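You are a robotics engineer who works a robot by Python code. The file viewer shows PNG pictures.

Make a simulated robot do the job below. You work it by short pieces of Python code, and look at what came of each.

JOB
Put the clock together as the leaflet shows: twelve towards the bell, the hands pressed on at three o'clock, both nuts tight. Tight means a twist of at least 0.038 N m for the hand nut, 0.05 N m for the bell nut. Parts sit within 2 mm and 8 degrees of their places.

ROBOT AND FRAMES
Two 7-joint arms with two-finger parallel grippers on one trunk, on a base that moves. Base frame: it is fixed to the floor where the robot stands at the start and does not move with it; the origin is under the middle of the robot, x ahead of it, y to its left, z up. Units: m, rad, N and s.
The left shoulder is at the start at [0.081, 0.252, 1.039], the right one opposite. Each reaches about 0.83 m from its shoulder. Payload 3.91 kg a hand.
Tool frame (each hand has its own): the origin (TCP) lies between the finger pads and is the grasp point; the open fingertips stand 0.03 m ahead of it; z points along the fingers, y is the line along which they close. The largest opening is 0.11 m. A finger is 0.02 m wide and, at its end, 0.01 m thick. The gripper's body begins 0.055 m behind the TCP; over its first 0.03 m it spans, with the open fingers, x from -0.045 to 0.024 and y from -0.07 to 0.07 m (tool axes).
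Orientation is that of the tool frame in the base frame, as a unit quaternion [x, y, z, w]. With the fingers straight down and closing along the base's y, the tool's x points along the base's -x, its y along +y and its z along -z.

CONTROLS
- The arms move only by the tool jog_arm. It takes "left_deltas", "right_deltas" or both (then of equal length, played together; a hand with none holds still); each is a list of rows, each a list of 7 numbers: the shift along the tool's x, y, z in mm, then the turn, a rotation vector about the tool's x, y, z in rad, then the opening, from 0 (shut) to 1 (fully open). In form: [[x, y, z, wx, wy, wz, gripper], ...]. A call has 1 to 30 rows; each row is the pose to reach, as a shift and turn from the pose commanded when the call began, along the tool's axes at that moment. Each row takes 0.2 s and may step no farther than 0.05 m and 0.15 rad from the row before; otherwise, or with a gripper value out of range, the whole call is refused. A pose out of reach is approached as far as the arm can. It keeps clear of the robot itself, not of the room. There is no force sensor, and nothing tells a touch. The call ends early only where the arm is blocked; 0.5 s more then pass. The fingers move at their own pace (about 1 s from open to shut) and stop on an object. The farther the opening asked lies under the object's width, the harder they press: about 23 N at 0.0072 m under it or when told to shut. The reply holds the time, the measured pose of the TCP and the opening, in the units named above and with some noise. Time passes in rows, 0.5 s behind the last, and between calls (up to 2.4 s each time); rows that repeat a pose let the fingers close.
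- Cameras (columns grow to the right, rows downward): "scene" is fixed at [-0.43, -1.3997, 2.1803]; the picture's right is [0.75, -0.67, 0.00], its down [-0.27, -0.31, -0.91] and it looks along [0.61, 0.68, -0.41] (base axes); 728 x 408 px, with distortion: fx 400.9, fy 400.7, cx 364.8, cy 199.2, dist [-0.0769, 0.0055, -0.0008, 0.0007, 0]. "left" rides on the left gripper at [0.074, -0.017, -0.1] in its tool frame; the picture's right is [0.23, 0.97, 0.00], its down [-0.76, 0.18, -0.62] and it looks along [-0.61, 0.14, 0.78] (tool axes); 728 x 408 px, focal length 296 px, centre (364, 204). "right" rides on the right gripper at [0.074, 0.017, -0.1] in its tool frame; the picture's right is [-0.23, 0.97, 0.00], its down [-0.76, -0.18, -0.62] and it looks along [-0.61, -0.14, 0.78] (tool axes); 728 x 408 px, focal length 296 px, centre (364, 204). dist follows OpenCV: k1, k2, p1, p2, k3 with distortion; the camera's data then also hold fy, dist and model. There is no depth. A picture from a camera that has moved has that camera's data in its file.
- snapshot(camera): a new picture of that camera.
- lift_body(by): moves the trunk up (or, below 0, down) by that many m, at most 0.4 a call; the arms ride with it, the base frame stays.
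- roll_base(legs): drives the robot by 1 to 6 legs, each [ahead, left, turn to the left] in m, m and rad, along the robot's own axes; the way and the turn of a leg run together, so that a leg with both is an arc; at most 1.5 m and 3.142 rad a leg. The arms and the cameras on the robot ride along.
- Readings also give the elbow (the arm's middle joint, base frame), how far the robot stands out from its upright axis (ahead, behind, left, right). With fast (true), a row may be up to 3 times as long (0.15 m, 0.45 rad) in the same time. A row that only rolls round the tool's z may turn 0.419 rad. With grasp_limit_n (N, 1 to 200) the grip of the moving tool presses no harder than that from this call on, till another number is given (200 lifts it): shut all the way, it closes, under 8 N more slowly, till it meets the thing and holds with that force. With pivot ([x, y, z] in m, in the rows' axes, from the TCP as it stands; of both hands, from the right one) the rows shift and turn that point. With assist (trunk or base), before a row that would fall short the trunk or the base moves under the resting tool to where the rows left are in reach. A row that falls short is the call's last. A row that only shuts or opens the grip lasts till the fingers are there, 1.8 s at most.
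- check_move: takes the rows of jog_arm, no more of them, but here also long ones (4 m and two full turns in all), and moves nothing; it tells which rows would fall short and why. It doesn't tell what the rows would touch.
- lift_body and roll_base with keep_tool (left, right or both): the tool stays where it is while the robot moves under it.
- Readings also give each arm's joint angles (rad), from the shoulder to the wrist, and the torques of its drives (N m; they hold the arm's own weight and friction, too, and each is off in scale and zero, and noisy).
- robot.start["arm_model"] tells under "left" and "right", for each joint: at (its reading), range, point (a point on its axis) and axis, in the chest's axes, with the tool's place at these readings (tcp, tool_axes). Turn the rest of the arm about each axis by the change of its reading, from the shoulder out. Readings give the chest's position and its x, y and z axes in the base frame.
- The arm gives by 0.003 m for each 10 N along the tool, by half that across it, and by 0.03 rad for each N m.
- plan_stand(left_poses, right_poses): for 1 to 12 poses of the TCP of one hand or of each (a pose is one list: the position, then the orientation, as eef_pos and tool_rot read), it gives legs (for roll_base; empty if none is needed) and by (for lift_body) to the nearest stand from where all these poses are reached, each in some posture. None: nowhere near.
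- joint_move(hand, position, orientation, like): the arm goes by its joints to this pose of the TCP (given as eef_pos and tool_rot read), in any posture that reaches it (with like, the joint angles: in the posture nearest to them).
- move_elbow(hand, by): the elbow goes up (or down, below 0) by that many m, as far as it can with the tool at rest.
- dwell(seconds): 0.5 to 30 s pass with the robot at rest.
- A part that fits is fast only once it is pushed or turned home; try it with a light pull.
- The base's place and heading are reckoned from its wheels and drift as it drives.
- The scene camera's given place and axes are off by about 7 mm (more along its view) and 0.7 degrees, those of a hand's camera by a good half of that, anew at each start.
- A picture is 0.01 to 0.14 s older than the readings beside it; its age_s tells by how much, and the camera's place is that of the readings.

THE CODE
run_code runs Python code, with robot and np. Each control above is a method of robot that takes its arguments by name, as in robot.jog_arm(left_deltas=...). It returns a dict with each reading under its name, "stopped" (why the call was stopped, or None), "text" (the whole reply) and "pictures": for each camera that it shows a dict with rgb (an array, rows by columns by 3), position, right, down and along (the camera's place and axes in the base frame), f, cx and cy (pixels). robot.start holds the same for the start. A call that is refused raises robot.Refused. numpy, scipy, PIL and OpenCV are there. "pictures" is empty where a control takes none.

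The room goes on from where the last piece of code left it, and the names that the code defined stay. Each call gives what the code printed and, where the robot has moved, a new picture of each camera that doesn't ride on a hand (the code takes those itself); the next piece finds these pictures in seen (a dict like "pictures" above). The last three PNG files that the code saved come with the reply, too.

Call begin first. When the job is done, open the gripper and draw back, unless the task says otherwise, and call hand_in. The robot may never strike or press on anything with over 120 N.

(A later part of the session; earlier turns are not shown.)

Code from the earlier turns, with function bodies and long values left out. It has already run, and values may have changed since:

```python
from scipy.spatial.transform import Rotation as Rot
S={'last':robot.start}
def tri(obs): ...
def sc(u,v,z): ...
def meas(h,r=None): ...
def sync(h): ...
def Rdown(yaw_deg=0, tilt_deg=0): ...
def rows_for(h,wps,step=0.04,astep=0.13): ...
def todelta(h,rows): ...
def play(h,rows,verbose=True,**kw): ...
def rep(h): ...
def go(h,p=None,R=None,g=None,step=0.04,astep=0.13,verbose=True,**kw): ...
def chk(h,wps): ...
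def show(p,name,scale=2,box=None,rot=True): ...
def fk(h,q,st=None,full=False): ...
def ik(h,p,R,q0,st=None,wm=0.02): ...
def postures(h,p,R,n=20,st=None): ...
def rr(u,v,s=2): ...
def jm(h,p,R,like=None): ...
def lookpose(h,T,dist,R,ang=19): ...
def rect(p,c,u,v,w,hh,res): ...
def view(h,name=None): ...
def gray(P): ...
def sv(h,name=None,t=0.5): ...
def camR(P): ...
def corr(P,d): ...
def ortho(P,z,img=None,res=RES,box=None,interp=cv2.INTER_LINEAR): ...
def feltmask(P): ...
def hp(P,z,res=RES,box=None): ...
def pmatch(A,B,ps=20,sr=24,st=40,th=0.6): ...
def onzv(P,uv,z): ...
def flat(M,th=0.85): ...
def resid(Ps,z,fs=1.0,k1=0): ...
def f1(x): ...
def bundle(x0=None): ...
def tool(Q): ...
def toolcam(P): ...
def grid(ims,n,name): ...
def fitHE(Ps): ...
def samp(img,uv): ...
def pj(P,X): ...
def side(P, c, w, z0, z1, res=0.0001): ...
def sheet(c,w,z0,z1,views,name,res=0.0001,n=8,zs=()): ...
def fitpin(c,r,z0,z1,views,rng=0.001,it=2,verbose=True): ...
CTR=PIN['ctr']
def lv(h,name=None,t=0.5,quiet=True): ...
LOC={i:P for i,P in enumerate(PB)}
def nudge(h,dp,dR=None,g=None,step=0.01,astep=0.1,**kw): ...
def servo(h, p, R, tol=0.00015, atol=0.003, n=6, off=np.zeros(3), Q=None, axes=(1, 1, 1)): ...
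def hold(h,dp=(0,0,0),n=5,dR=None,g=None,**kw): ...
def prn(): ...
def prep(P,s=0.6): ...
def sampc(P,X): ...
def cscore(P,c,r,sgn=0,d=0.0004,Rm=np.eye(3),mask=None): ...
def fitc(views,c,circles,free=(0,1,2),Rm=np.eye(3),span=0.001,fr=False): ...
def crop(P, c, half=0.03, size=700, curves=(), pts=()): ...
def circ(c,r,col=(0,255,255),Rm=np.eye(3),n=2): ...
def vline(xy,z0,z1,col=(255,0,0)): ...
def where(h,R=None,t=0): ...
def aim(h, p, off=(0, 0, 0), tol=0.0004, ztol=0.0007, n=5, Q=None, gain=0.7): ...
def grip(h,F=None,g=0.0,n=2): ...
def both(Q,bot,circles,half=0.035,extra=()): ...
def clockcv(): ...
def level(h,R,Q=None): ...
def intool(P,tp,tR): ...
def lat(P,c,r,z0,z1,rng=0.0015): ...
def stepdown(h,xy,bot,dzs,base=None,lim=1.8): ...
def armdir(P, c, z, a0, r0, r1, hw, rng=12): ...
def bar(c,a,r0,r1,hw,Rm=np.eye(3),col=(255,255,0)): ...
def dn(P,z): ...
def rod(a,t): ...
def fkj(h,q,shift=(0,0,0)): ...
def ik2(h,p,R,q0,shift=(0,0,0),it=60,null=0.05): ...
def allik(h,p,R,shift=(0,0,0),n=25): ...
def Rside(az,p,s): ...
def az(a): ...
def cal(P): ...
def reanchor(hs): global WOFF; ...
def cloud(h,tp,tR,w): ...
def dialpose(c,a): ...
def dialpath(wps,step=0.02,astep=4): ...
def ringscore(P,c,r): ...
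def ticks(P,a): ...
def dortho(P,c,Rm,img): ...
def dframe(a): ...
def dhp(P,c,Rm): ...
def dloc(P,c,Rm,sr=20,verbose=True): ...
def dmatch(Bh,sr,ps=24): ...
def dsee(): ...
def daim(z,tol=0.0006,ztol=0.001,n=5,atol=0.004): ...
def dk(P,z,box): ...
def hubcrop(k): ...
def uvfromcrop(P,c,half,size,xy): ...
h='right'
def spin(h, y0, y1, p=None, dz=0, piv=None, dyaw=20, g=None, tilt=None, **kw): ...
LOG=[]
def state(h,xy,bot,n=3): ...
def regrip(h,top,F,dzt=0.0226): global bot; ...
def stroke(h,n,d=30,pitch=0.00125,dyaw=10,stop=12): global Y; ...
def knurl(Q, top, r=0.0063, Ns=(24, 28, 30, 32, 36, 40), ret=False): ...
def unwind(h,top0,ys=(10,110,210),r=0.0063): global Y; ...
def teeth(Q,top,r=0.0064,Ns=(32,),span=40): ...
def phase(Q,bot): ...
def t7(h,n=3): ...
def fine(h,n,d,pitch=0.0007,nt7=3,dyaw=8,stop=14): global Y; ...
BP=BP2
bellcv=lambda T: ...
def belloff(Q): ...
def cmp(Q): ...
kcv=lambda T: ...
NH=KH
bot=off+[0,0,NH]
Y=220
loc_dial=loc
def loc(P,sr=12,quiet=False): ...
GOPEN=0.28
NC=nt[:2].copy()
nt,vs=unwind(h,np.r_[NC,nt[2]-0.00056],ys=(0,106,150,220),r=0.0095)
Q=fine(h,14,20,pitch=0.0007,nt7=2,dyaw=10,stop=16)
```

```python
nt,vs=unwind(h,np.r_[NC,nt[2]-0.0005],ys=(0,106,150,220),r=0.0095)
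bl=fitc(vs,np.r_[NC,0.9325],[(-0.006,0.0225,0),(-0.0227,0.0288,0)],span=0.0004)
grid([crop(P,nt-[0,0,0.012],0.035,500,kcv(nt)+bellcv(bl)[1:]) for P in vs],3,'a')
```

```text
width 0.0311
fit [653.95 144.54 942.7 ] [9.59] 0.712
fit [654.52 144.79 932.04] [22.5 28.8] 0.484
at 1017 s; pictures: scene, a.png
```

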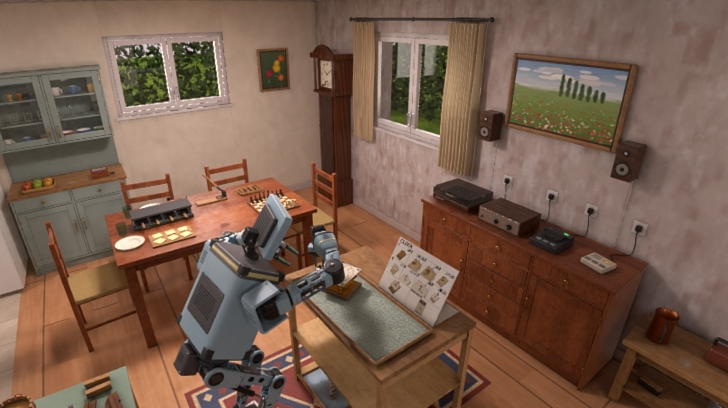

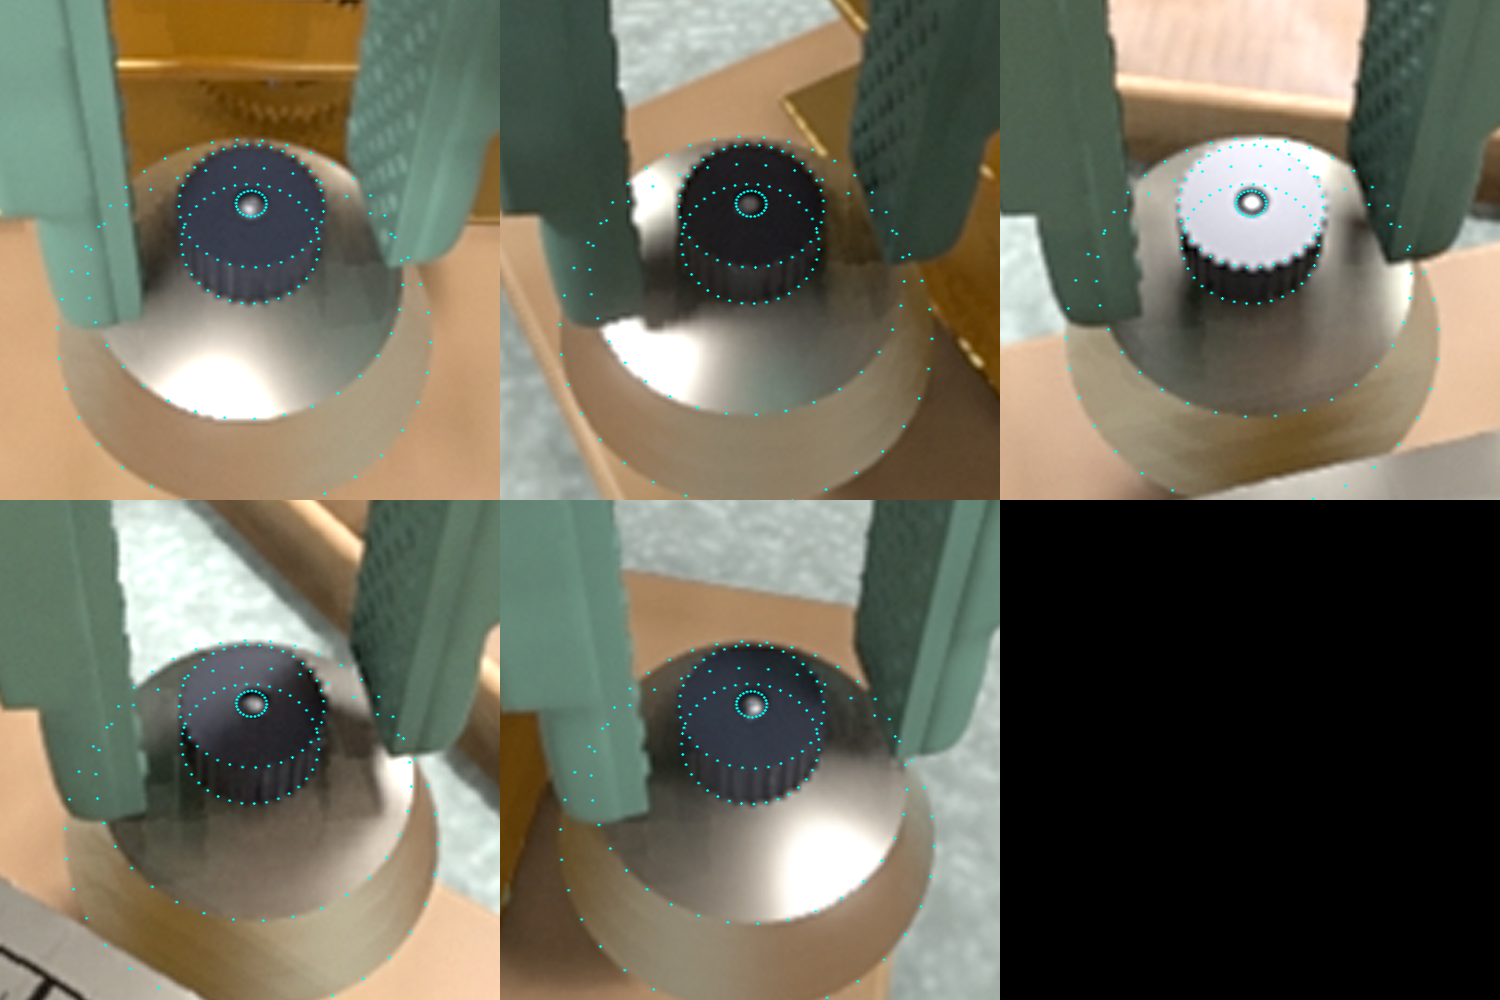

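```python
def seat(h,n,d,pitch=0.0007,nt7=2):
    global Y
    prev=None;cnt=0
    for k in range(n):
        spin(h,Y,Y-d,dz=-pitch*d/360,dyaw=10);Y-=d
        Q,b,vc=state(h,NC,bot,n=nt7);a,m,t=phase(Q,bot);print('      teeth amp %.3f map %.1f tool %.1f'%(a,m,t))
        if a>0.05:
            if prev is not None and abs((m-prev+6.43)%12.857-6.43)<2: cnt+=1
            else: cnt=0
            prev=m
        else: prev=None
        if cnt>=2 or abs(LOG[-1][3][2])>16: print('slipping/twist');break
    return Q
Q=regrip(h,nt,8,dzt=0.0229)
Q,b,vc=state(h,NC,bot,n=1);print(phase(Q,bot))
Q=seat(h,14,20)
QL=both(Q,bot,[(0,0.0095),(NH,0.0095)],half=0.03)
```

```text
aim err [ 0.39 -0.4  -2.03] n 357
  aim err [ 0.12 -0.23  1.79] n 354
  aim err [-0.82  0.31  0.99] n 359
  aim err [-0.29  1.15 -0.25] n 361
  aim err [-0.02 -0.2  -0.26] n 347
width 0.0195
bot [ 0.14  0.56 32.08]
Y 220 z 932.95 lat [0.04 0.01] vc [-1.52 -1.52  0.29] rot [ 1.3  2.2 -3.8] w 0.0195 tq [18.27, 0.5, 6.4] t7 0.040(1) q7 -2.564 311 832
(np.float64(0.07757260074885718), np.float64(3.6441133021017946), np.float64(1.9903518271708884))
Y 200 z 932.96 lat [-0.06 -0.03] vc [-1.5  -1.39  0.34] rot [ 0.5  1.3 -6.2] w 0.0195 tq [18.34, 0.77, 6.15] t7 0.045(2) q7 -2.213 117 833
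      teeth amp 0.070 map -4.1 tool 1.6
Y 180 z 933.30 lat [-0.41 -0.41] vc [-1.89 -1.82  0.72] rot [ 4.6 -5.8 -7.4] w 0.0195 tq [18.03, 0.42, 6.45] t7 0.025(2) q7 -1.859 95 834
      teeth amp 0.055 map 5.7 tool 5.6
Y 160 z 933.10 lat [-0.89  0.23] vc [-2.   -0.99  0.56] rot [-0.7 -0.6 -8.9] w 0.0192 tq [19.12, 0.91, 7.17] t7 0.010(2) q7 -1.52 75 835
      teeth amp 0.029 map 3.6 tool -2.0
Y 140 z 933.02 lat [-0.4   0.55] vc [-1.23 -0.71  0.52] rot [-1.2  2.4 -5.2] w 0.0192 tq [19.52, 0.95, 7.29] t7 0.000(2) q7 -1.175 94 836
      teeth amp 0.031 map -5.6 tool -4.3
Y 120 z 933.03 lat [-0.28  0.7 ] vc [-0.98 -0.68  0.56] rot [-1.   1.3 -3.8] w 0.0192 tq [19.35, 0.97, 7.43] t7 0.010(2) q7 -0.827 219 837
      teeth amp 0.022 map 5.5 tool 1.0
Y 100 z 933.05 lat [0.02 0.85] vc [-0.68 -0.68  0.63] rot [-1.5 -2.  -6.8] w 0.0192 tq [19.0, 0.12, 7.23] t7 0.060(2) q7 -0.473 278 838
      teeth amp 0.020 map 5.1 tool -5.0
loc failed 0
Y 80 z 934.21 lat [0.48 3.81] vc [-0.1   1.96  1.82] rot [ 2.4 -0.1 -3.7] w 0.0192 tq [18.99, 1.16, 6.98] t7 0.060(2) q7 -0.14 None 839
      teeth amp 0.001 map -6.0 tool 3.7
Y 60 z 933.06 lat [0.34 0.6 ] vc [-0.19 -1.31  0.71] rot [-2.2  2.2 -3.7] w 0.0192 tq [18.89, 1.25, 6.75] t7 0.050(2) q7 0.208 312 840
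      teeth amp 0.059 map 4.5 tool -4.3
Y 40 z 932.93 lat [0.53 0.29] vc [-0.2  -1.91  0.61] rot [ 1.4 -1.5 -0.8] w 0.0192 tq [18.98, 1.22, 7.32] t7 0.020(2) q7 0.546 167 841
      teeth amp 0.074 map -3.4 tool -5.3
Y 20 z 933.05 lat [0.69 0.21] vc [-0.24 -2.07  0.78] rot [-0.4 -3.2 -0.6] w 0.0192 tq [18.93, 0.61, 7.23] t7 0.045(2) q7 0.892 230 842
      teeth amp 0.087 map 3.2 tool -4.4
Y 0 z 933.16 lat [ 0.57 -0.  ] vc [-0.49 -2.38  0.93] rot [ 0.1 -1.5 -4.9] w 0.0192 tq [18.61, 0.3, 6.9] t7 0.050(2) q7 1.236 395 843
      teeth amp 0.097 map -3.5 tool -3.7
Y -20 z 933.16 lat [ 0.54 -0.2 ] vc [-0.78 -2.54  0.96] rot [-1.9 -3.4 -0.9] w 0.0192 tq [18.87, 0.33, 7.52] t7 0.060(2) q7 1.574 226 844
      teeth amp 0.100 map 2.4 tool -3.7
Y -40 z 933.17 lat [ 0.36 -0.36] vc [-1.12 -2.61  1.01] rot [-3.  -2.5 -4. ] w 0.0192 tq [18.69, 1.57, 7.02] t7 0.015(2) q7 1.916 243 845
      teeth amp 0.099 map -5.1 tool -3.8
Y -60 z 933.16 lat [ 0.15 -0.46] vc [-1.4  -2.8   1.04] rot [ 3.9  0.6 -5.8] w 0.0192 tq [18.66, 1.22, 6.93] t7 0.055(2) q7 2.251 167 846
      teeth amp 0.086 map 0.7 tool -3.7
at 1040 s; pictures: scene, a.png
```

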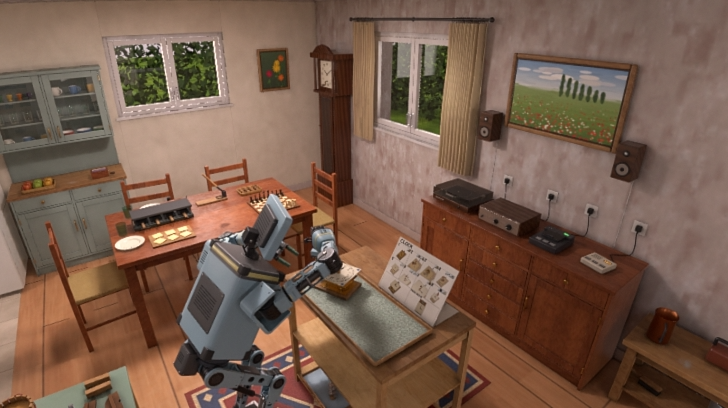

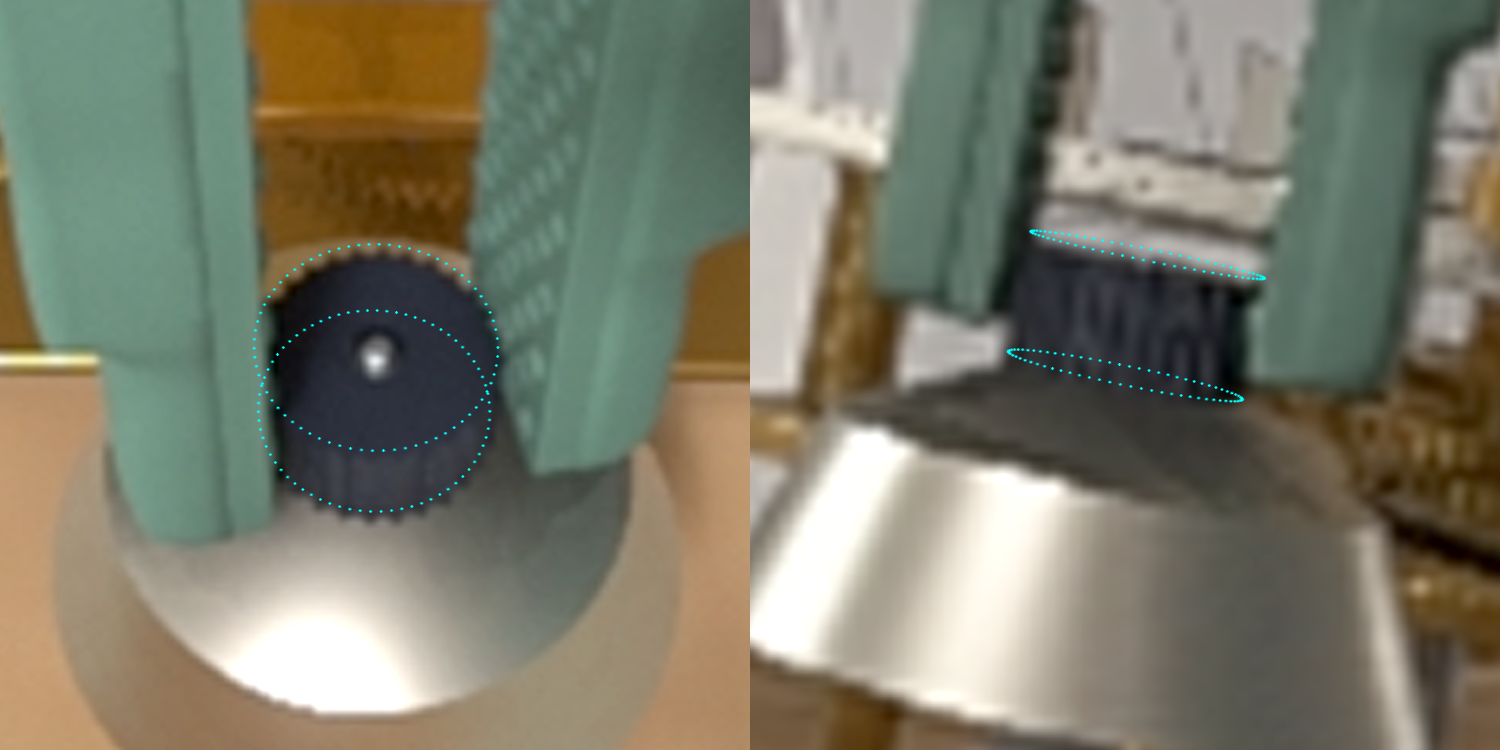

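```python
nt,vs=unwind(h,np.r_[NC,nt[2]-0.0003],ys=(0,106,150,220),r=0.0095)
print(fitc(vs,nt,[(0,0.002,0)],span=0.0003))
bl=fitc(vs,np.r_[NC,0.9323],[(-0.006,0.0225,0),(-0.0227,0.0288,0)],span=0.0004)
for P in vs:
    v=teeth(P,nt,r=0.0095,Ns=(28,),span=55)[28];print('amp %.3f phase %.1f'%(abs(v),np.degrees(np.angle(v))/28))
grid([crop(P,nt-[0,0,0.012],0.035,500,kcv(nt)+bellcv(bl)[1:]) for P in vs],3,'a')
```

```text
width 0.0316
fit [653.66 144.44 942.07] [9.63] 0.701
fit [653.81 144.42 941.54] [2.] 0.838
[0.6538 0.1444 0.9415]
fit [654.29 144.76 932.13] [22.5 28.8] 0.49
amp 0.075 phase 2.0
amp 0.100 phase 2.0
amp 0.010 phase 1.7
amp 0.029 phase -0.7
amp 0.043 phase 0.5
at 1046 s; pictures: scene, a.png
```

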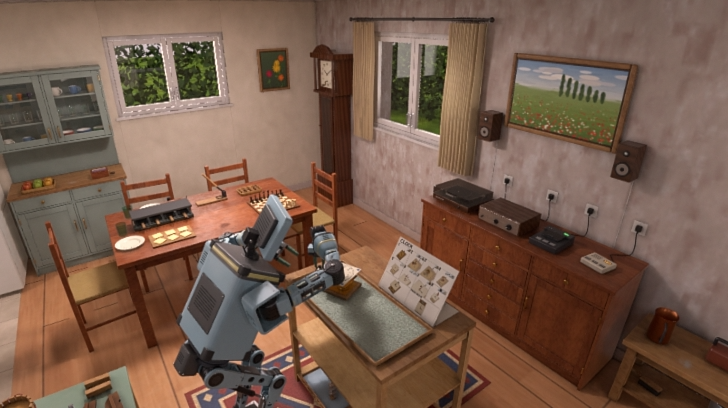

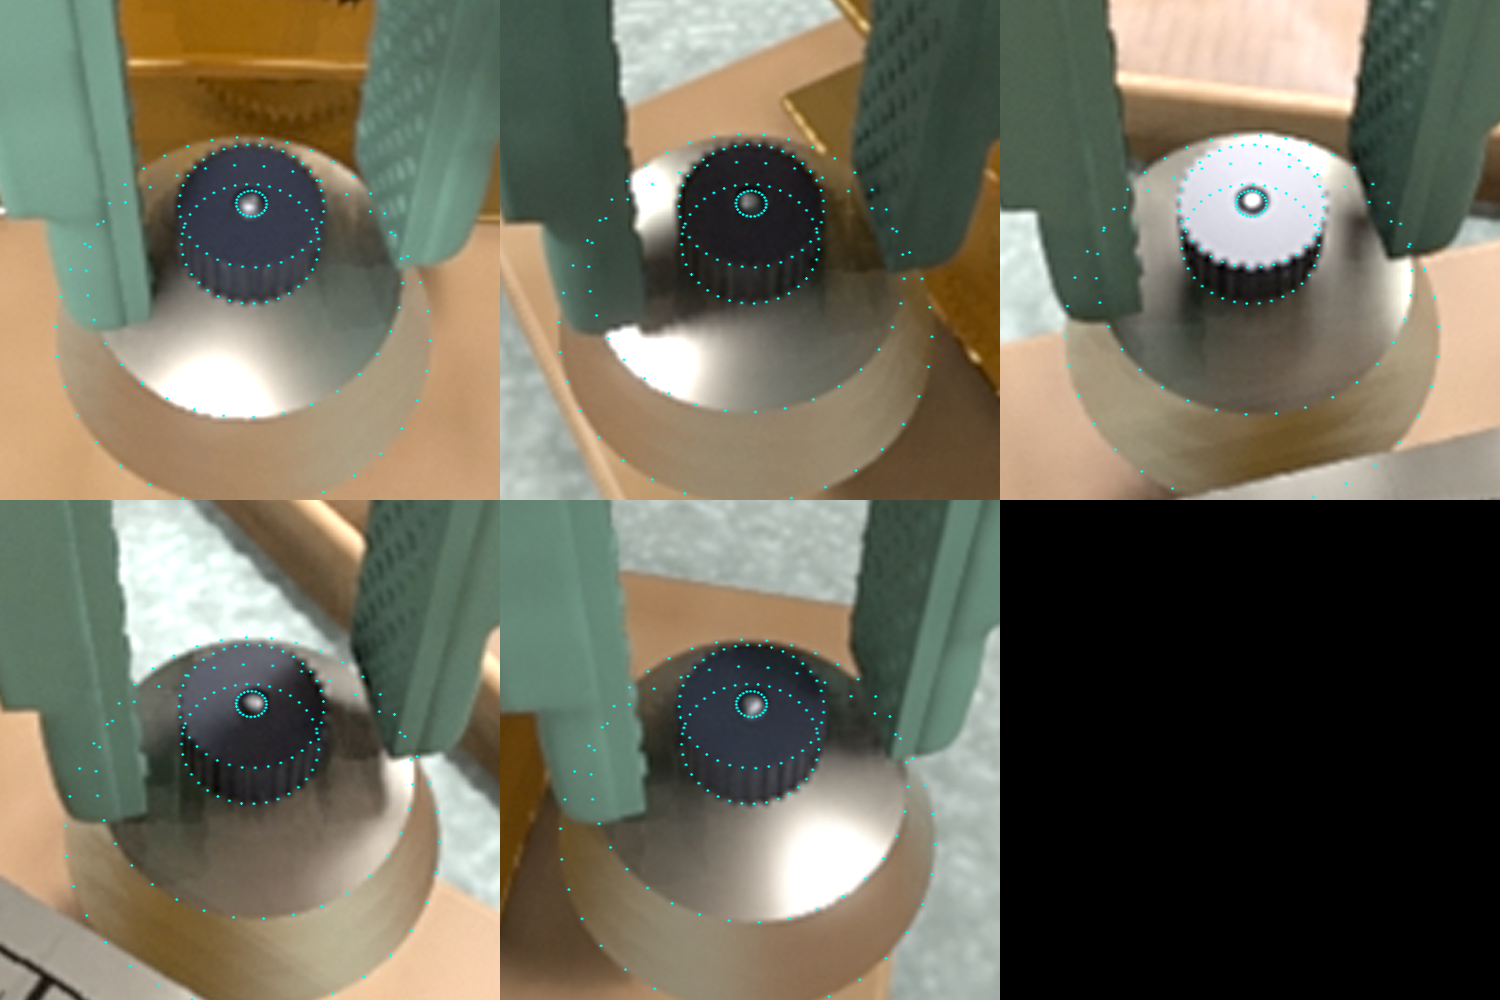

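```python
NC=nt[:2].copy()
Q=regrip(h,nt,8,dzt=0.0225)
Q,b,vc=state(h,NC,bot,n=1);print(phase(Q,bot))
Q=seat(h,14,20)
QL=both(Q,bot,[(0,0.0095),(NH,0.0095)],half=0.03)
```

```text
aim err [ 0.66  0.16 -1.4 ] n 358
  aim err [ 0.45 -0.26 -0.27] n 354
  aim err [-1.03 -0.25 -0.25] n 355
  aim err [-0.39  0.43 -0.15] n 357
  aim err [ 0.5  -0.12 -0.22] n 355
  aim err [ 0.5  -0.24 -0.17] n 353
width 0.0196
bot [ 0.52  0.54 31.49]
Y 220 z 932.37 lat [ 0.02 -0.03] vc [-2.22 -1.84  1.04] rot [-1.7  0.3 -4. ] w 0.0196 tq [18.24, 0.38, 6.46] t7 0.030(1) q7 -2.56 319 860
(np.float64(0.046010167999584774), np.float64(0.9863896661514023), np.float64(-0.6554377053534938))
Y 200 z 932.44 lat [-0.05  0.12] vc [-2.24 -1.41  1.14] rot [-2.6 -0.2 -3.7] w 0.0193 tq [18.27, 0.75, 6.5] t7 0.065(2) q7 -2.208 120 861
      teeth amp 0.052 map 1.9 tool -5.5
Y 180 z 932.71 lat [-0.2  -0.12] vc [-2.3  -1.55  1.45] rot [ 1.1 -2.3 -6.1] w 0.0192 tq [18.1, 0.72, 6.48] t7 0.010(2) q7 -1.866 92 862
      teeth amp 0.042 map -4.5 tool -4.6
Y 160 z 932.33 lat [-0.25  0.18] vc [-2.25 -1.19  1.11] rot [ 4.  -6.1 -7.9] w 0.0197 tq [17.63, 1.4, 5.74] t7 0.000(2) q7 -1.515 73 863
      teeth amp 0.044 map -6.2 tool 1.0
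Y 140 z 932.26 lat [-0.54  1.06] vc [-2.06 -0.17  1.08] rot [1.1 1.5 3.6] w 0.0192 tq [17.86, 2.14, 5.53] t7 0.100(2) q7 -1.175 90 864
      teeth amp 0.018 map 1.4 tool 2.2
Y 120 z 931.64 lat [0.04 0.36] vc [-1.16 -0.92  0.51] rot [ 2.   3.1 -3.8] w 0.0192 tq [18.51, 1.6, 6.39] t7 0.040(2) q7 -0.829 208 865
      teeth amp 0.004 map 3.4 tool -1.1
Y 100 z 932.06 lat [ 0.36 -0.22] vc [-0.5  -1.37  0.95] rot [-5.7  6.4 -3.1] w 0.0192 tq [19.32, -0.4, 7.61] t7 0.025(2) q7 -0.487 269 866
      teeth amp 0.005 map 4.5 tool -5.8
Y 80 z 932.80 lat [0.52 1.74] vc [-0.3   0.19  1.74] rot [1.2 2.  1.9] w 0.0193 tq [18.74, 1.29, 6.75] t7 0.075(2) q7 -0.143 336 867
      teeth amp 0.014 map 3.2 tool -0.2
Y 60 z 933.21 lat [0.75 1.17] vc [-0.03 -0.58  2.18] rot [-0.  -0.1 -3.5] w 0.0192 tq [17.8, 1.65, 6.11] t7 0.090(2) q7 0.199 317 868
      teeth amp 0.066 map 4.3 tool -4.5
Y 40 z 933.12 lat [0.22 0.08] vc [-0.65 -1.93  2.13] rot [-0.3 -3.4 -4.7] w 0.0192 tq [16.87, 0.62, 5.46] t7 0.005(2) q7 0.546 168 869
      teeth amp 0.087 map 3.9 tool 2.3
Y 20 z 932.37 lat [0.13 0.09] vc [-0.8  -2.11  1.43] rot [-2.2 -3.2 -2.3] w 0.0193 tq [17.79, 1.08, 6.25] t7 0.040(2) q7 0.888 227 870
      teeth amp 0.092 map 4.1 tool -3.3
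slipping/twist
at 1065 s; pictures: scene, a.png
```

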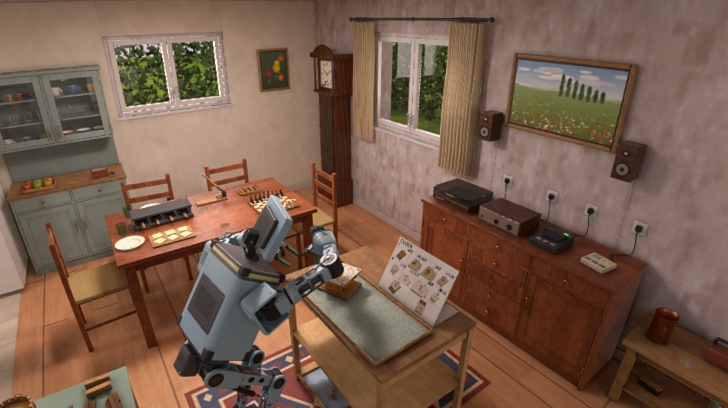

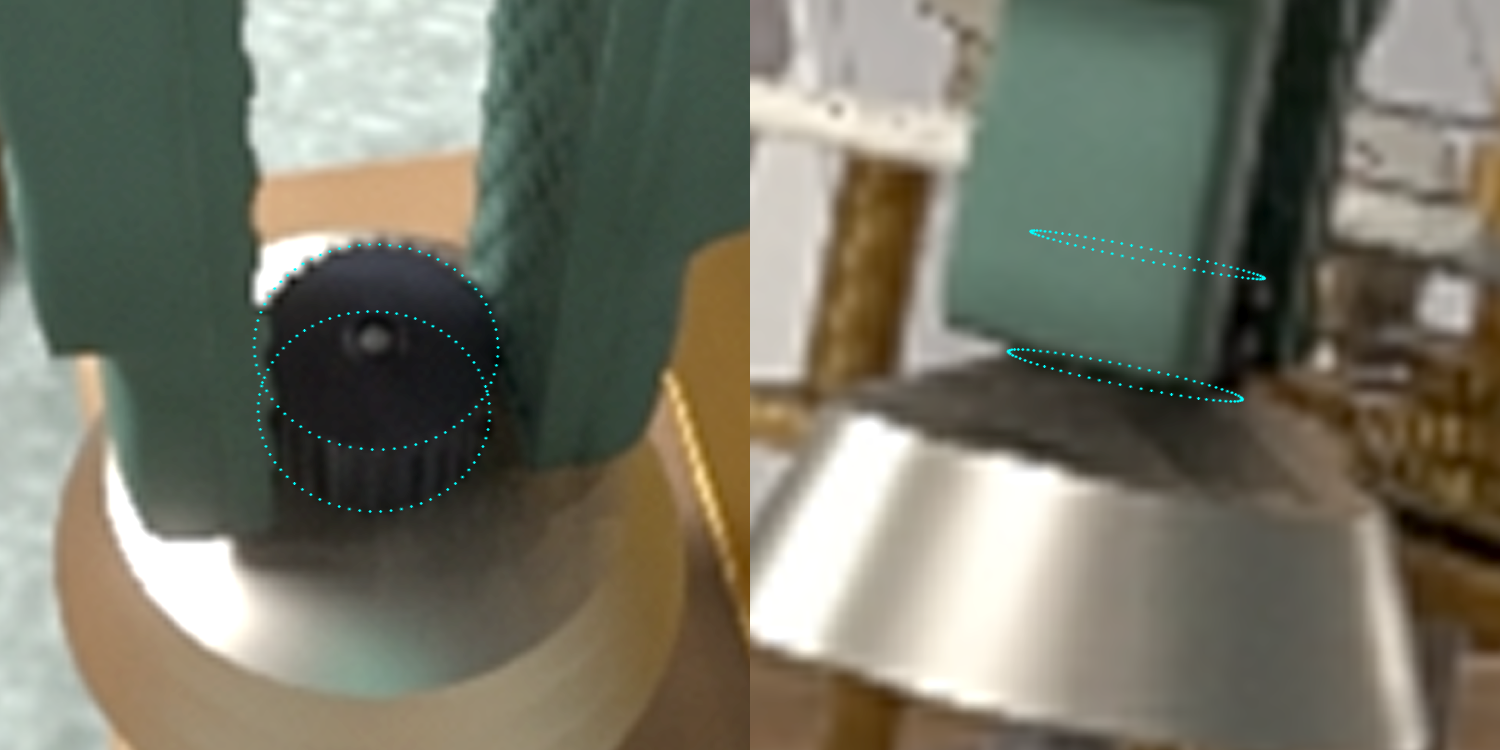

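```python
grip(h,g=GOPEN,n=3);vs=[lv(h,t=0)]
spin(h,Y,-40);Y=-40;vs.append(lv(h,t=0));spin(h,Y,30);Y=30;vs.append(lv(h,t=0))
nt=fitc(vs,np.r_[NC,0.9418],[(0,0.0096,0)],span=0.0004);NC=nt[:2].copy()
for P in vs:
    v=teeth(P,nt,r=0.0095,Ns=(28,),span=55)[28];print('amp %.3f phase %.1f'%(abs(v),np.degrees(np.angle(v))/28))
Q=regrip(h,nt,12,dzt=0.0228)
Q,b,vc=state(h,NC,bot,n=4);print(phase(Q,bot))
Q=fine(h,9,4,pitch=0,nt7=4,stop=16)
QL=both(Q,bot,[(0,0.0095),(NH,0.0095)],half=0.03)
```

```text
width 0.0312
fit [653.75 144.41 941.88] [9.6] 0.758
amp 0.090 phase 4.0
amp 0.115 phase 4.7
amp 0.090 phase 4.7
  aim err [ 0.38 -0.65  0.28] n 277
  aim err [ 0.57 -0.63  0.46] n 276
  aim err [-0.22  0.13  0.43] n 282
width 0.0192
bot [ 0.59  0.33 32.97]
Y 30 z 932.19 lat [-0.01  0.05] vc [-1.31 -1.08  2.28] rot [-2.1  0.6 -3.5] w 0.0192 tq [17.94, 1.12, 6.21] t7 0.040(4) q7 0.717 215 879
(np.float64(0.1280438110056829), np.float64(5.907553336118618), np.float64(1.381252974376979))
Y 26 z 931.94 lat [ 0.04 -0.05] vc [-1.25 -1.34  2.03] rot [ 1.4  0.7 -2.2] w 0.0192 tq [17.23, 2.18, 5.0] t7 0.088(4) q7 0.787 227 880
      teeth amp 0.107 map 4.4 tool 3.8
Y 22 z 931.86 lat [-0.15 -0.18] vc [-1.4  -1.56  1.95] rot [3.  2.1 1.1] w 0.0192 tq [18.09, 2.34, 5.77] t7 0.095(4) q7 0.855 229 881
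      teeth amp 0.082 map 3.9 tool -5.8
Y 18 z 931.86 lat [-0.31 -0.28] vc [-1.68 -1.72  1.95] rot [ 3.4 -1.3 -0.4] w 0.0187 tq [17.84, 2.77, 5.07] t7 0.093(4) q7 0.916 221 882
      teeth amp 0.066 map 3.4 tool -2.1
Y 14 z 931.74 lat [-0.6  -0.39] vc [-1.85 -1.8   1.82] rot [ 0.8  2.8 -1.7] w 0.0187 tq [17.97, 1.48, 6.03] t7 0.090(4) q7 0.986 213 883
      teeth amp 0.066 map 1.2 tool -0.3
Y 10 z 931.87 lat [-0.42 -0.19] vc [-1.63 -1.66  1.96] rot [1.4 4.3 0. ] w 0.0188 tq [18.01, 2.14, 5.68] t7 0.110(4) q7 1.052 209 884
      teeth amp 0.047 map -0.7 tool 1.7
Y 6 z 931.89 lat [-0.65 -0.25] vc [-2.05 -1.76  1.98] rot [ 1.4 -0.8  7. ] w 0.0194 tq [18.02, 3.16, 5.48] t7 0.117(4) q7 1.119 239 885
      teeth amp 0.053 map -2.0 tool 4.1
Y 2 z 931.89 lat [-0.97 -0.23] vc [-2.39 -1.83  1.98] rot [ 2.8 -1.   2.1] w 0.0192 tq [17.36, 2.46, 4.96] t7 0.095(4) q7 1.192 314 886
      teeth amp 0.075 map -2.6 tool -5.2
Y -2 z 931.92 lat [-0.45 -0.1 ] vc [-1.74 -1.72  2.  ] rot [2.  3.5 0.1] w 0.0192 tq [18.04, 2.21, 5.56] t7 0.080(4) q7 1.258 464 887
      teeth amp 0.092 map -3.0 tool -1.4
Y -6 z 931.85 lat [ 0.07 -0.12] vc [-1.29 -1.85  1.93] rot [ 4.3  2.4 -1.3] w 0.0191 tq [16.74, 2.1, 4.7] t7 0.080(4) q7 1.328 597 888
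      teeth amp 0.101 map -3.2 tool 2.4
at 1092 s; pictures: scene, a.png
```

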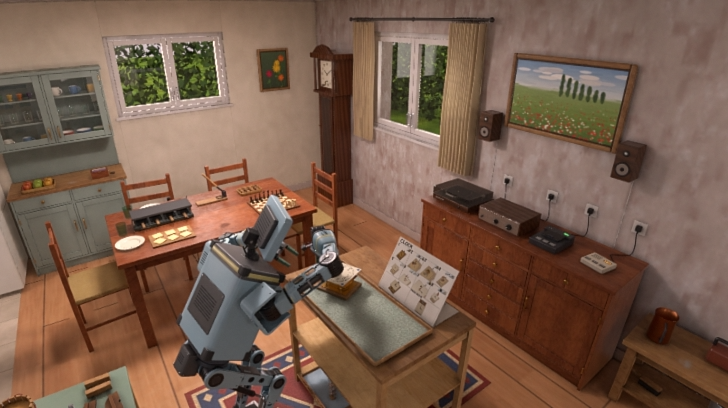

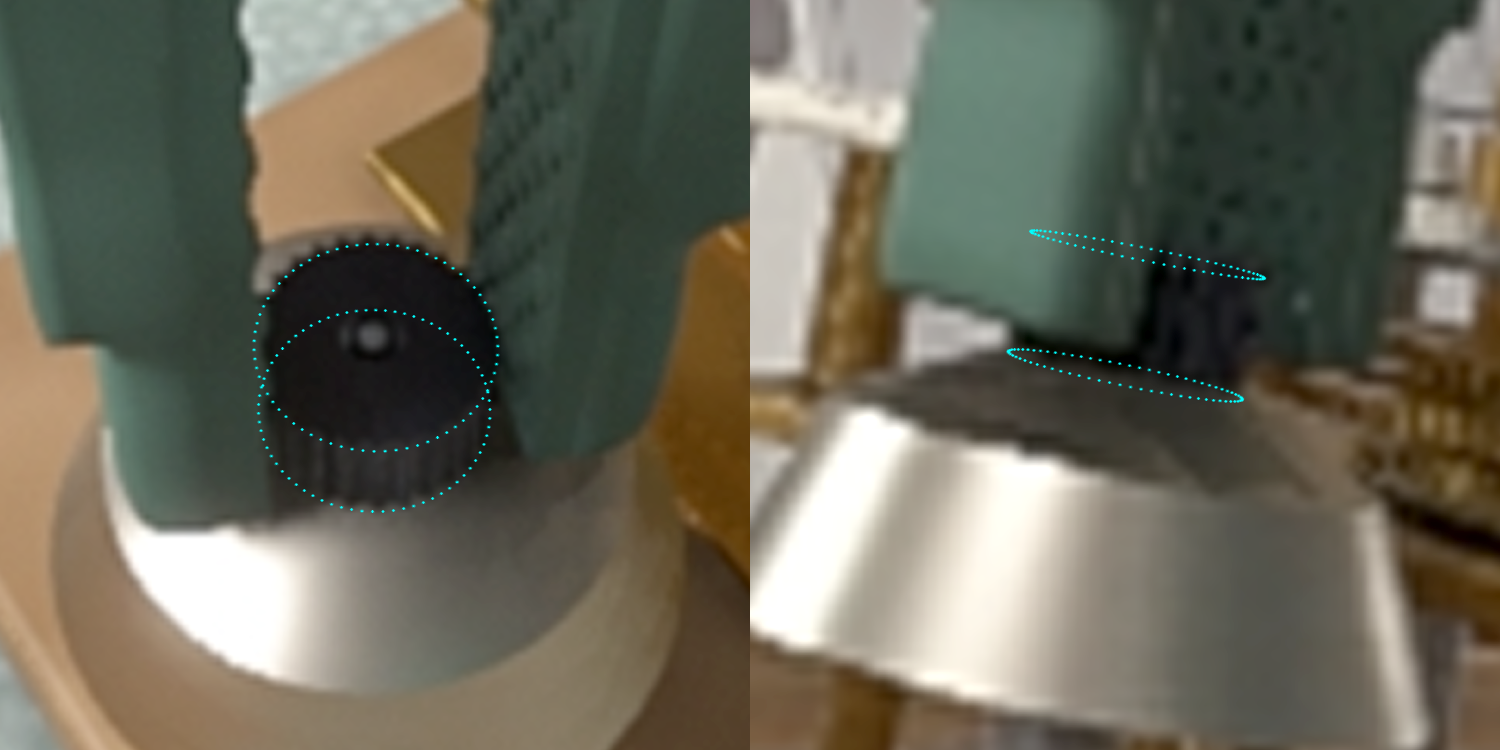

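```python
hold(h,[0,0,0.0012],n=2)
grip(h,g=0.30,n=3);vs=[lv(h,t=0)]
nudge(h,[0,0,0.015],step=0.005);vs.append(lv(h))
for P in vs:
    v=teeth(P,nt,r=0.0095,Ns=(28,),span=55)[28];print('amp %.3f phase %.1f'%(abs(v),np.degrees(np.angle(v))/28))
nudge(h,[0,0,0.03],step=0.015);grip(h,200,g=1.0,n=2)
QLs=lv('left',t=0)
FV=[lv(h)]
for y1 in (100,190): spin(h,Y,y1);Y=y1;FV.append(lv(h))
spin(h,Y,-70);Y=-70;FV.append(lv(h))
ntf=fitc(FV,nt,[(0,0.0096,0)],span=0.0004)
bs=fitc(FV,np.r_[NC,0.9263],[(0,0.0225,0)],span=0.0004);br=fitc(FV,np.r_[NC,0.9096],[(0,0.0288,0)],span=0.0004)
print('post',fitpin(BP,0.005,0.875,0.895,FV+[QLs]))
nudge(h,[0,0,0.06],step=0.03);spin(h,Y,106.5);Y=106.5
go(h,[CTR[0]-0.005,CTR[1]+0.02,1.06])
Qe=loc_dial(sv(h,None,0.5),quiet=True)
print('min',armdir(Qe,CTR,0.9566,106.5,0.012,0.04,0.0019),'hour',armdir(Qe,CTR,0.948,16.5,0.012,0.026,0.0015))
Qf=lv(h,t=0);print('dial-vs-felt',np.round((Qe['position']-Qf['position'])*1000,2),np.degrees(Rot.from_matrix(camR(Qe)@camR(Qf).T).as_rotvec()))
show(Qe,'b')
grid([crop(QLs,np.r_[BP,0.925],0.05,600,[]),crop(QLs,np.r_[CTR,0.94],0.06,600,[]),crop(FV[3],np.r_[BP,0.925],0.06,600,[circ(bs,0.0225),circ(br,0.0288),circ(ntf,0.0096)])],3,'a')
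```

```text
width 0.0333
amp 0.105 phase -3.2
amp 0.084 phase -2.9
width 0.1097
fit [653.78 144.34 941.74] [9.6] 0.646
fit [654.49 144.59 926.34] [22.5] 0.595
fit [654.29 144.37 910.89] [28.8] 0.438
[0.655  0.1444] [ 0.82  0.06  0.01  0.07 -1.05]
post [0.655  0.1444]
right pos [0.6849 0.0423 1.0601] err mm [-0.0409 -0.3541  0.1   ] rot err [-0.0004  0.0062 -0.0019] w 0.1097 q [2.531, 0.436, -1.478, 1.389, 1.873, -1.869, -0.836]
min 105.69999999999936 hour 15.299999999999962
dial-vs-felt [-0.21 -0.9  -0.33] [ 0.1404 -0.0226 -0.018 ]
at 1111 s; pictures: scene, b.png, a.png
```

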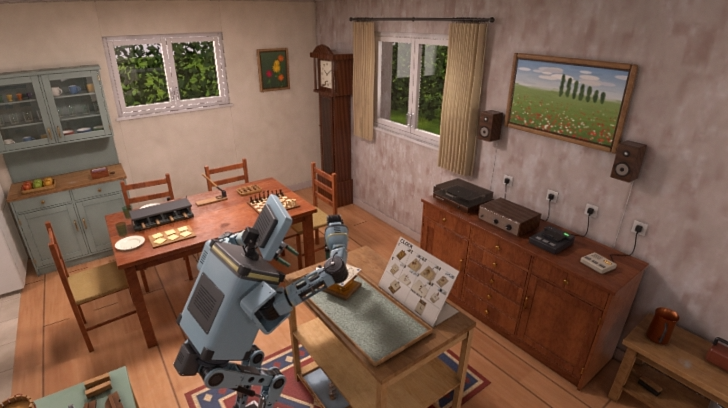

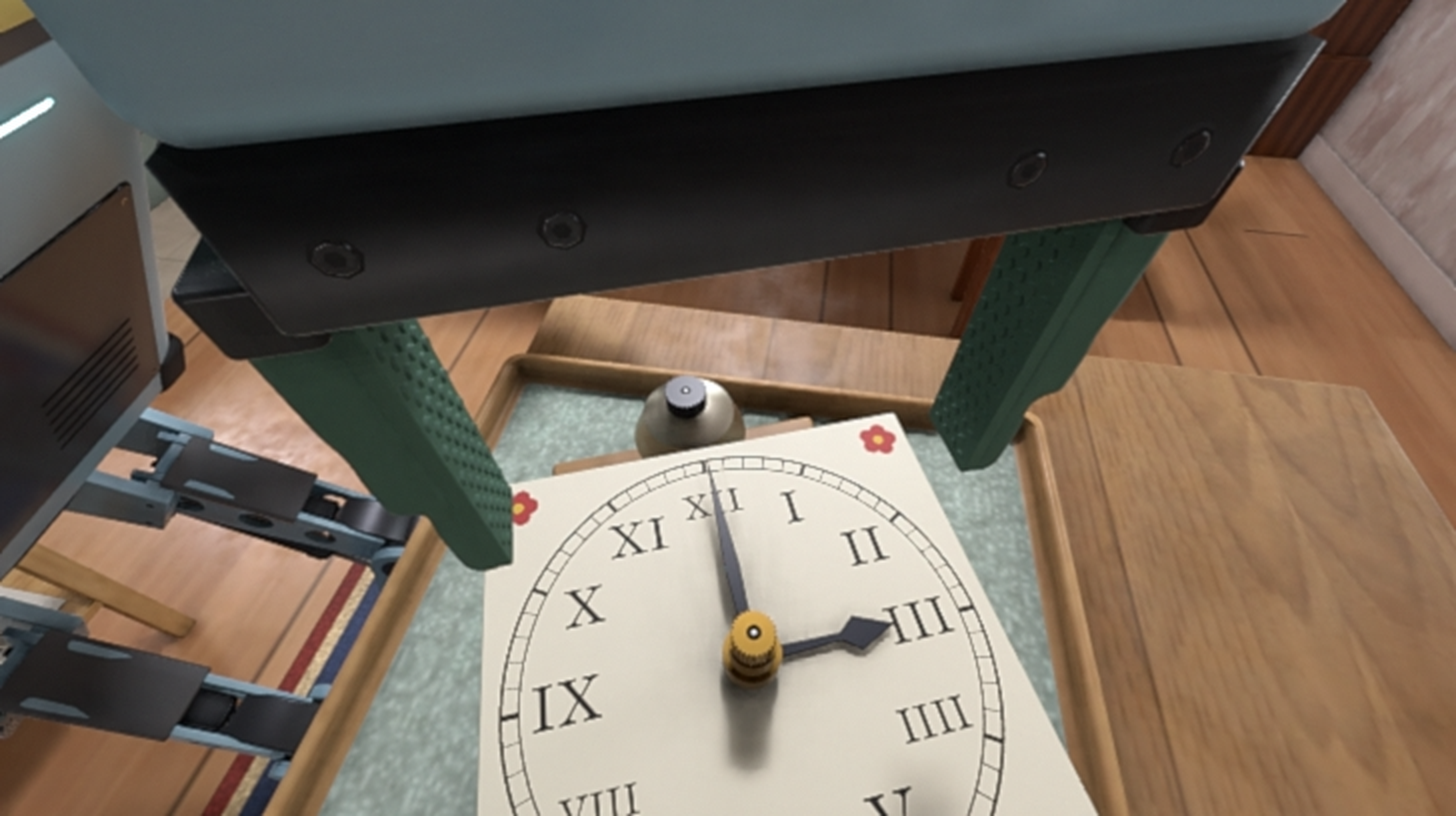

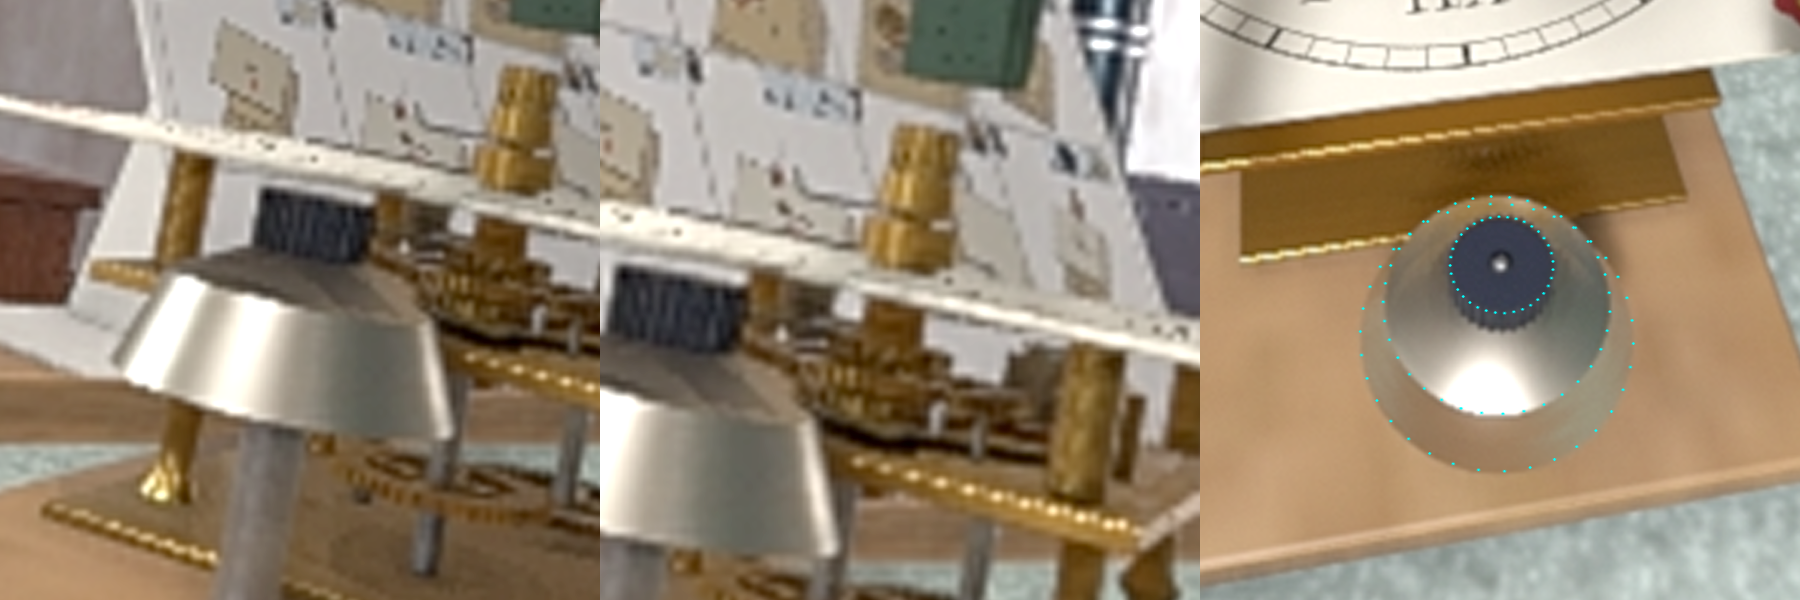

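```python
print(chk('left',[((0.55,0.33,1.05),Rdown(-52,40)),((0.50,0.40,1.10),Rdown(-45,28))]))
go('left',[0.55,0.33,1.05],Rdown(-52,40));go('left',[0.50,0.40,1.10],Rdown(-45,28))
spin(h,Y,10);Y=10
print(chk(h,[((0.52,-0.12,1.11),Rdown(10,15))]))
go(h,[0.52,-0.12,1.11],Rdown(10,15))
robot.dwell(seconds=3)
Q=lv(h);QL=lv('left',t=0)
show(Q,'a');show(QL,'b');print(S['last']['left_gripper_width'],S['last']['right_gripper_width'])
```

```text
every row is in reach
left pos [0.5511 0.3282 1.052 ] err mm [ 1.1 -1.8  2. ] rot err [-0.0042 -0.001   0.0034] w 0.11 q [2.044, 0.939, -0.798, 2.325, -1.471, 1.485, -2.658]
left pos [0.5004 0.4004 1.1   ] err mm [0.4 0.4 0. ] rot err [ 0.0006 -0.001   0.0013] w 0.11 q [2.236, 1.023, -0.719, 2.264, -1.168, 1.798, -2.573]
every row is in reach
right pos [ 0.5205 -0.1198  1.1135] err mm [0.5 0.2 3.5] rot err [-0.001  -0.0022  0.0031] w 0.1097 q [2.786, 1.126, -1.356, 2.112, 2.028, -1.902, 0.932]
0.11 0.1097
at 1119 s; pictures: scene, a.png, b.png
```

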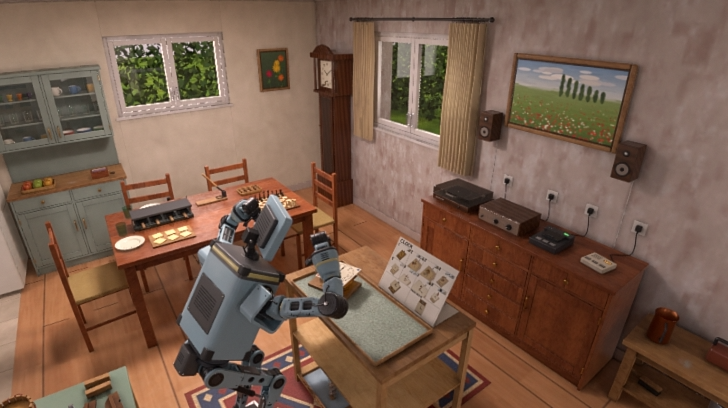

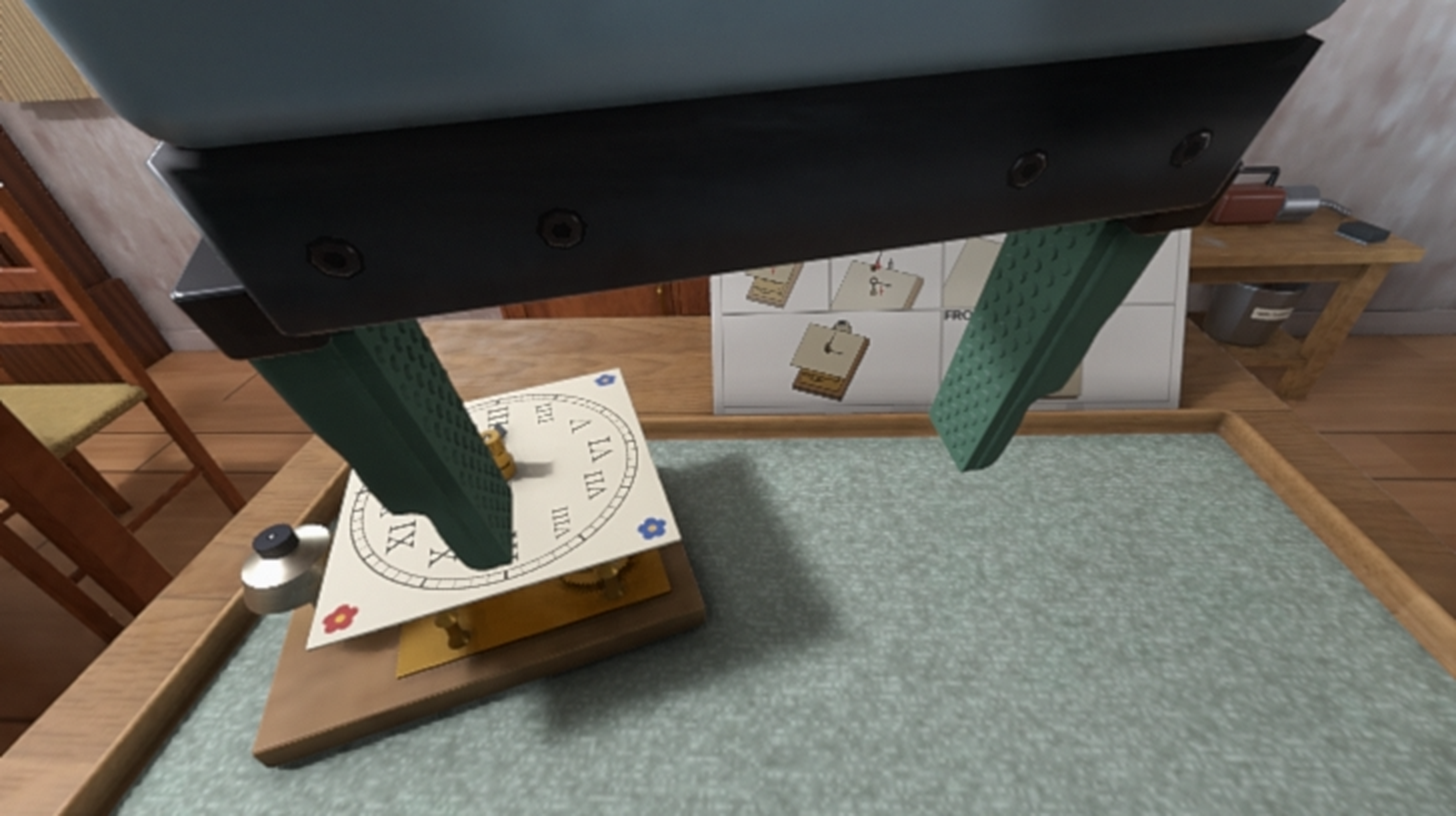

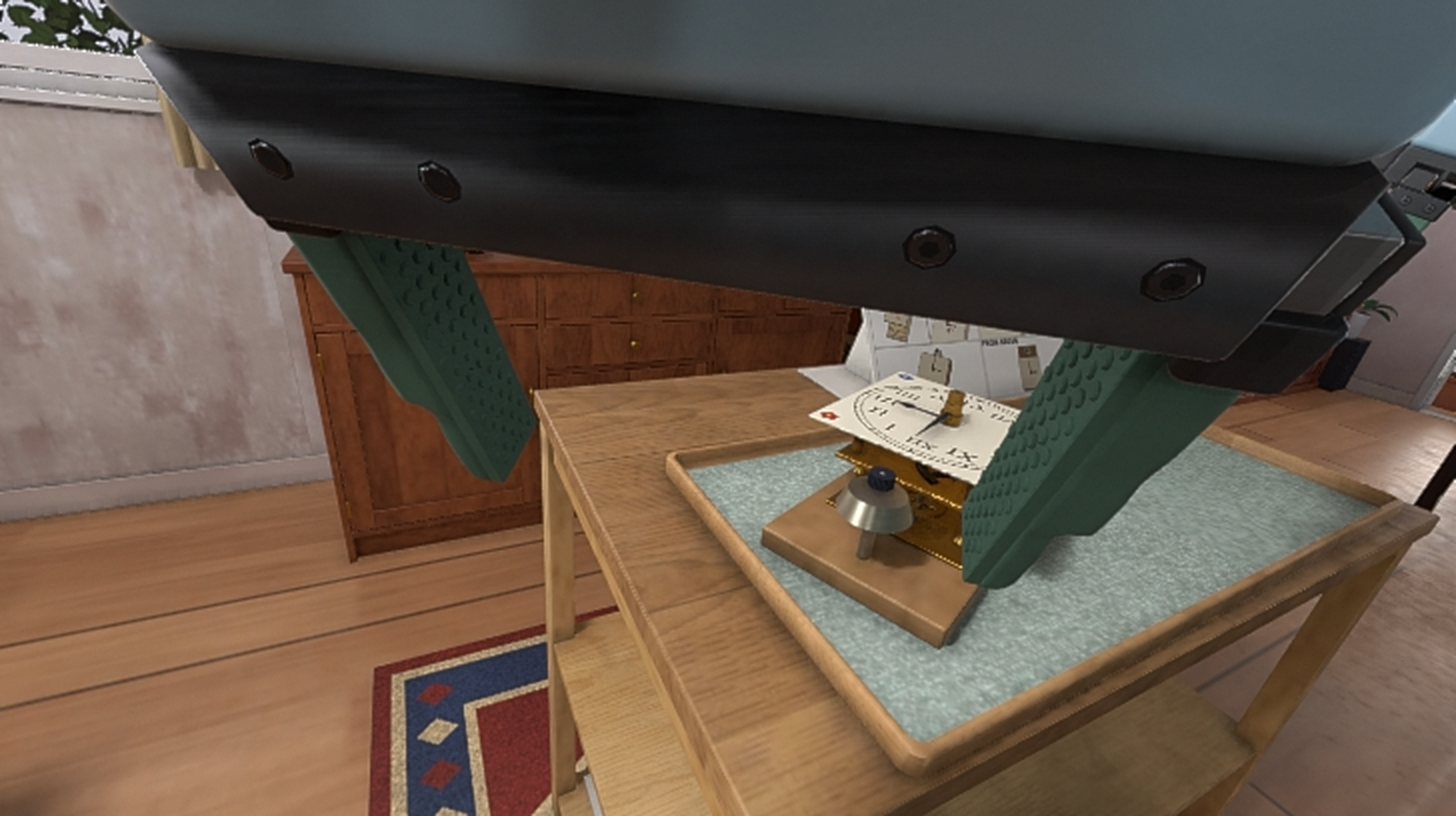

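Request:
hand_in()

```text
Handed in.
```

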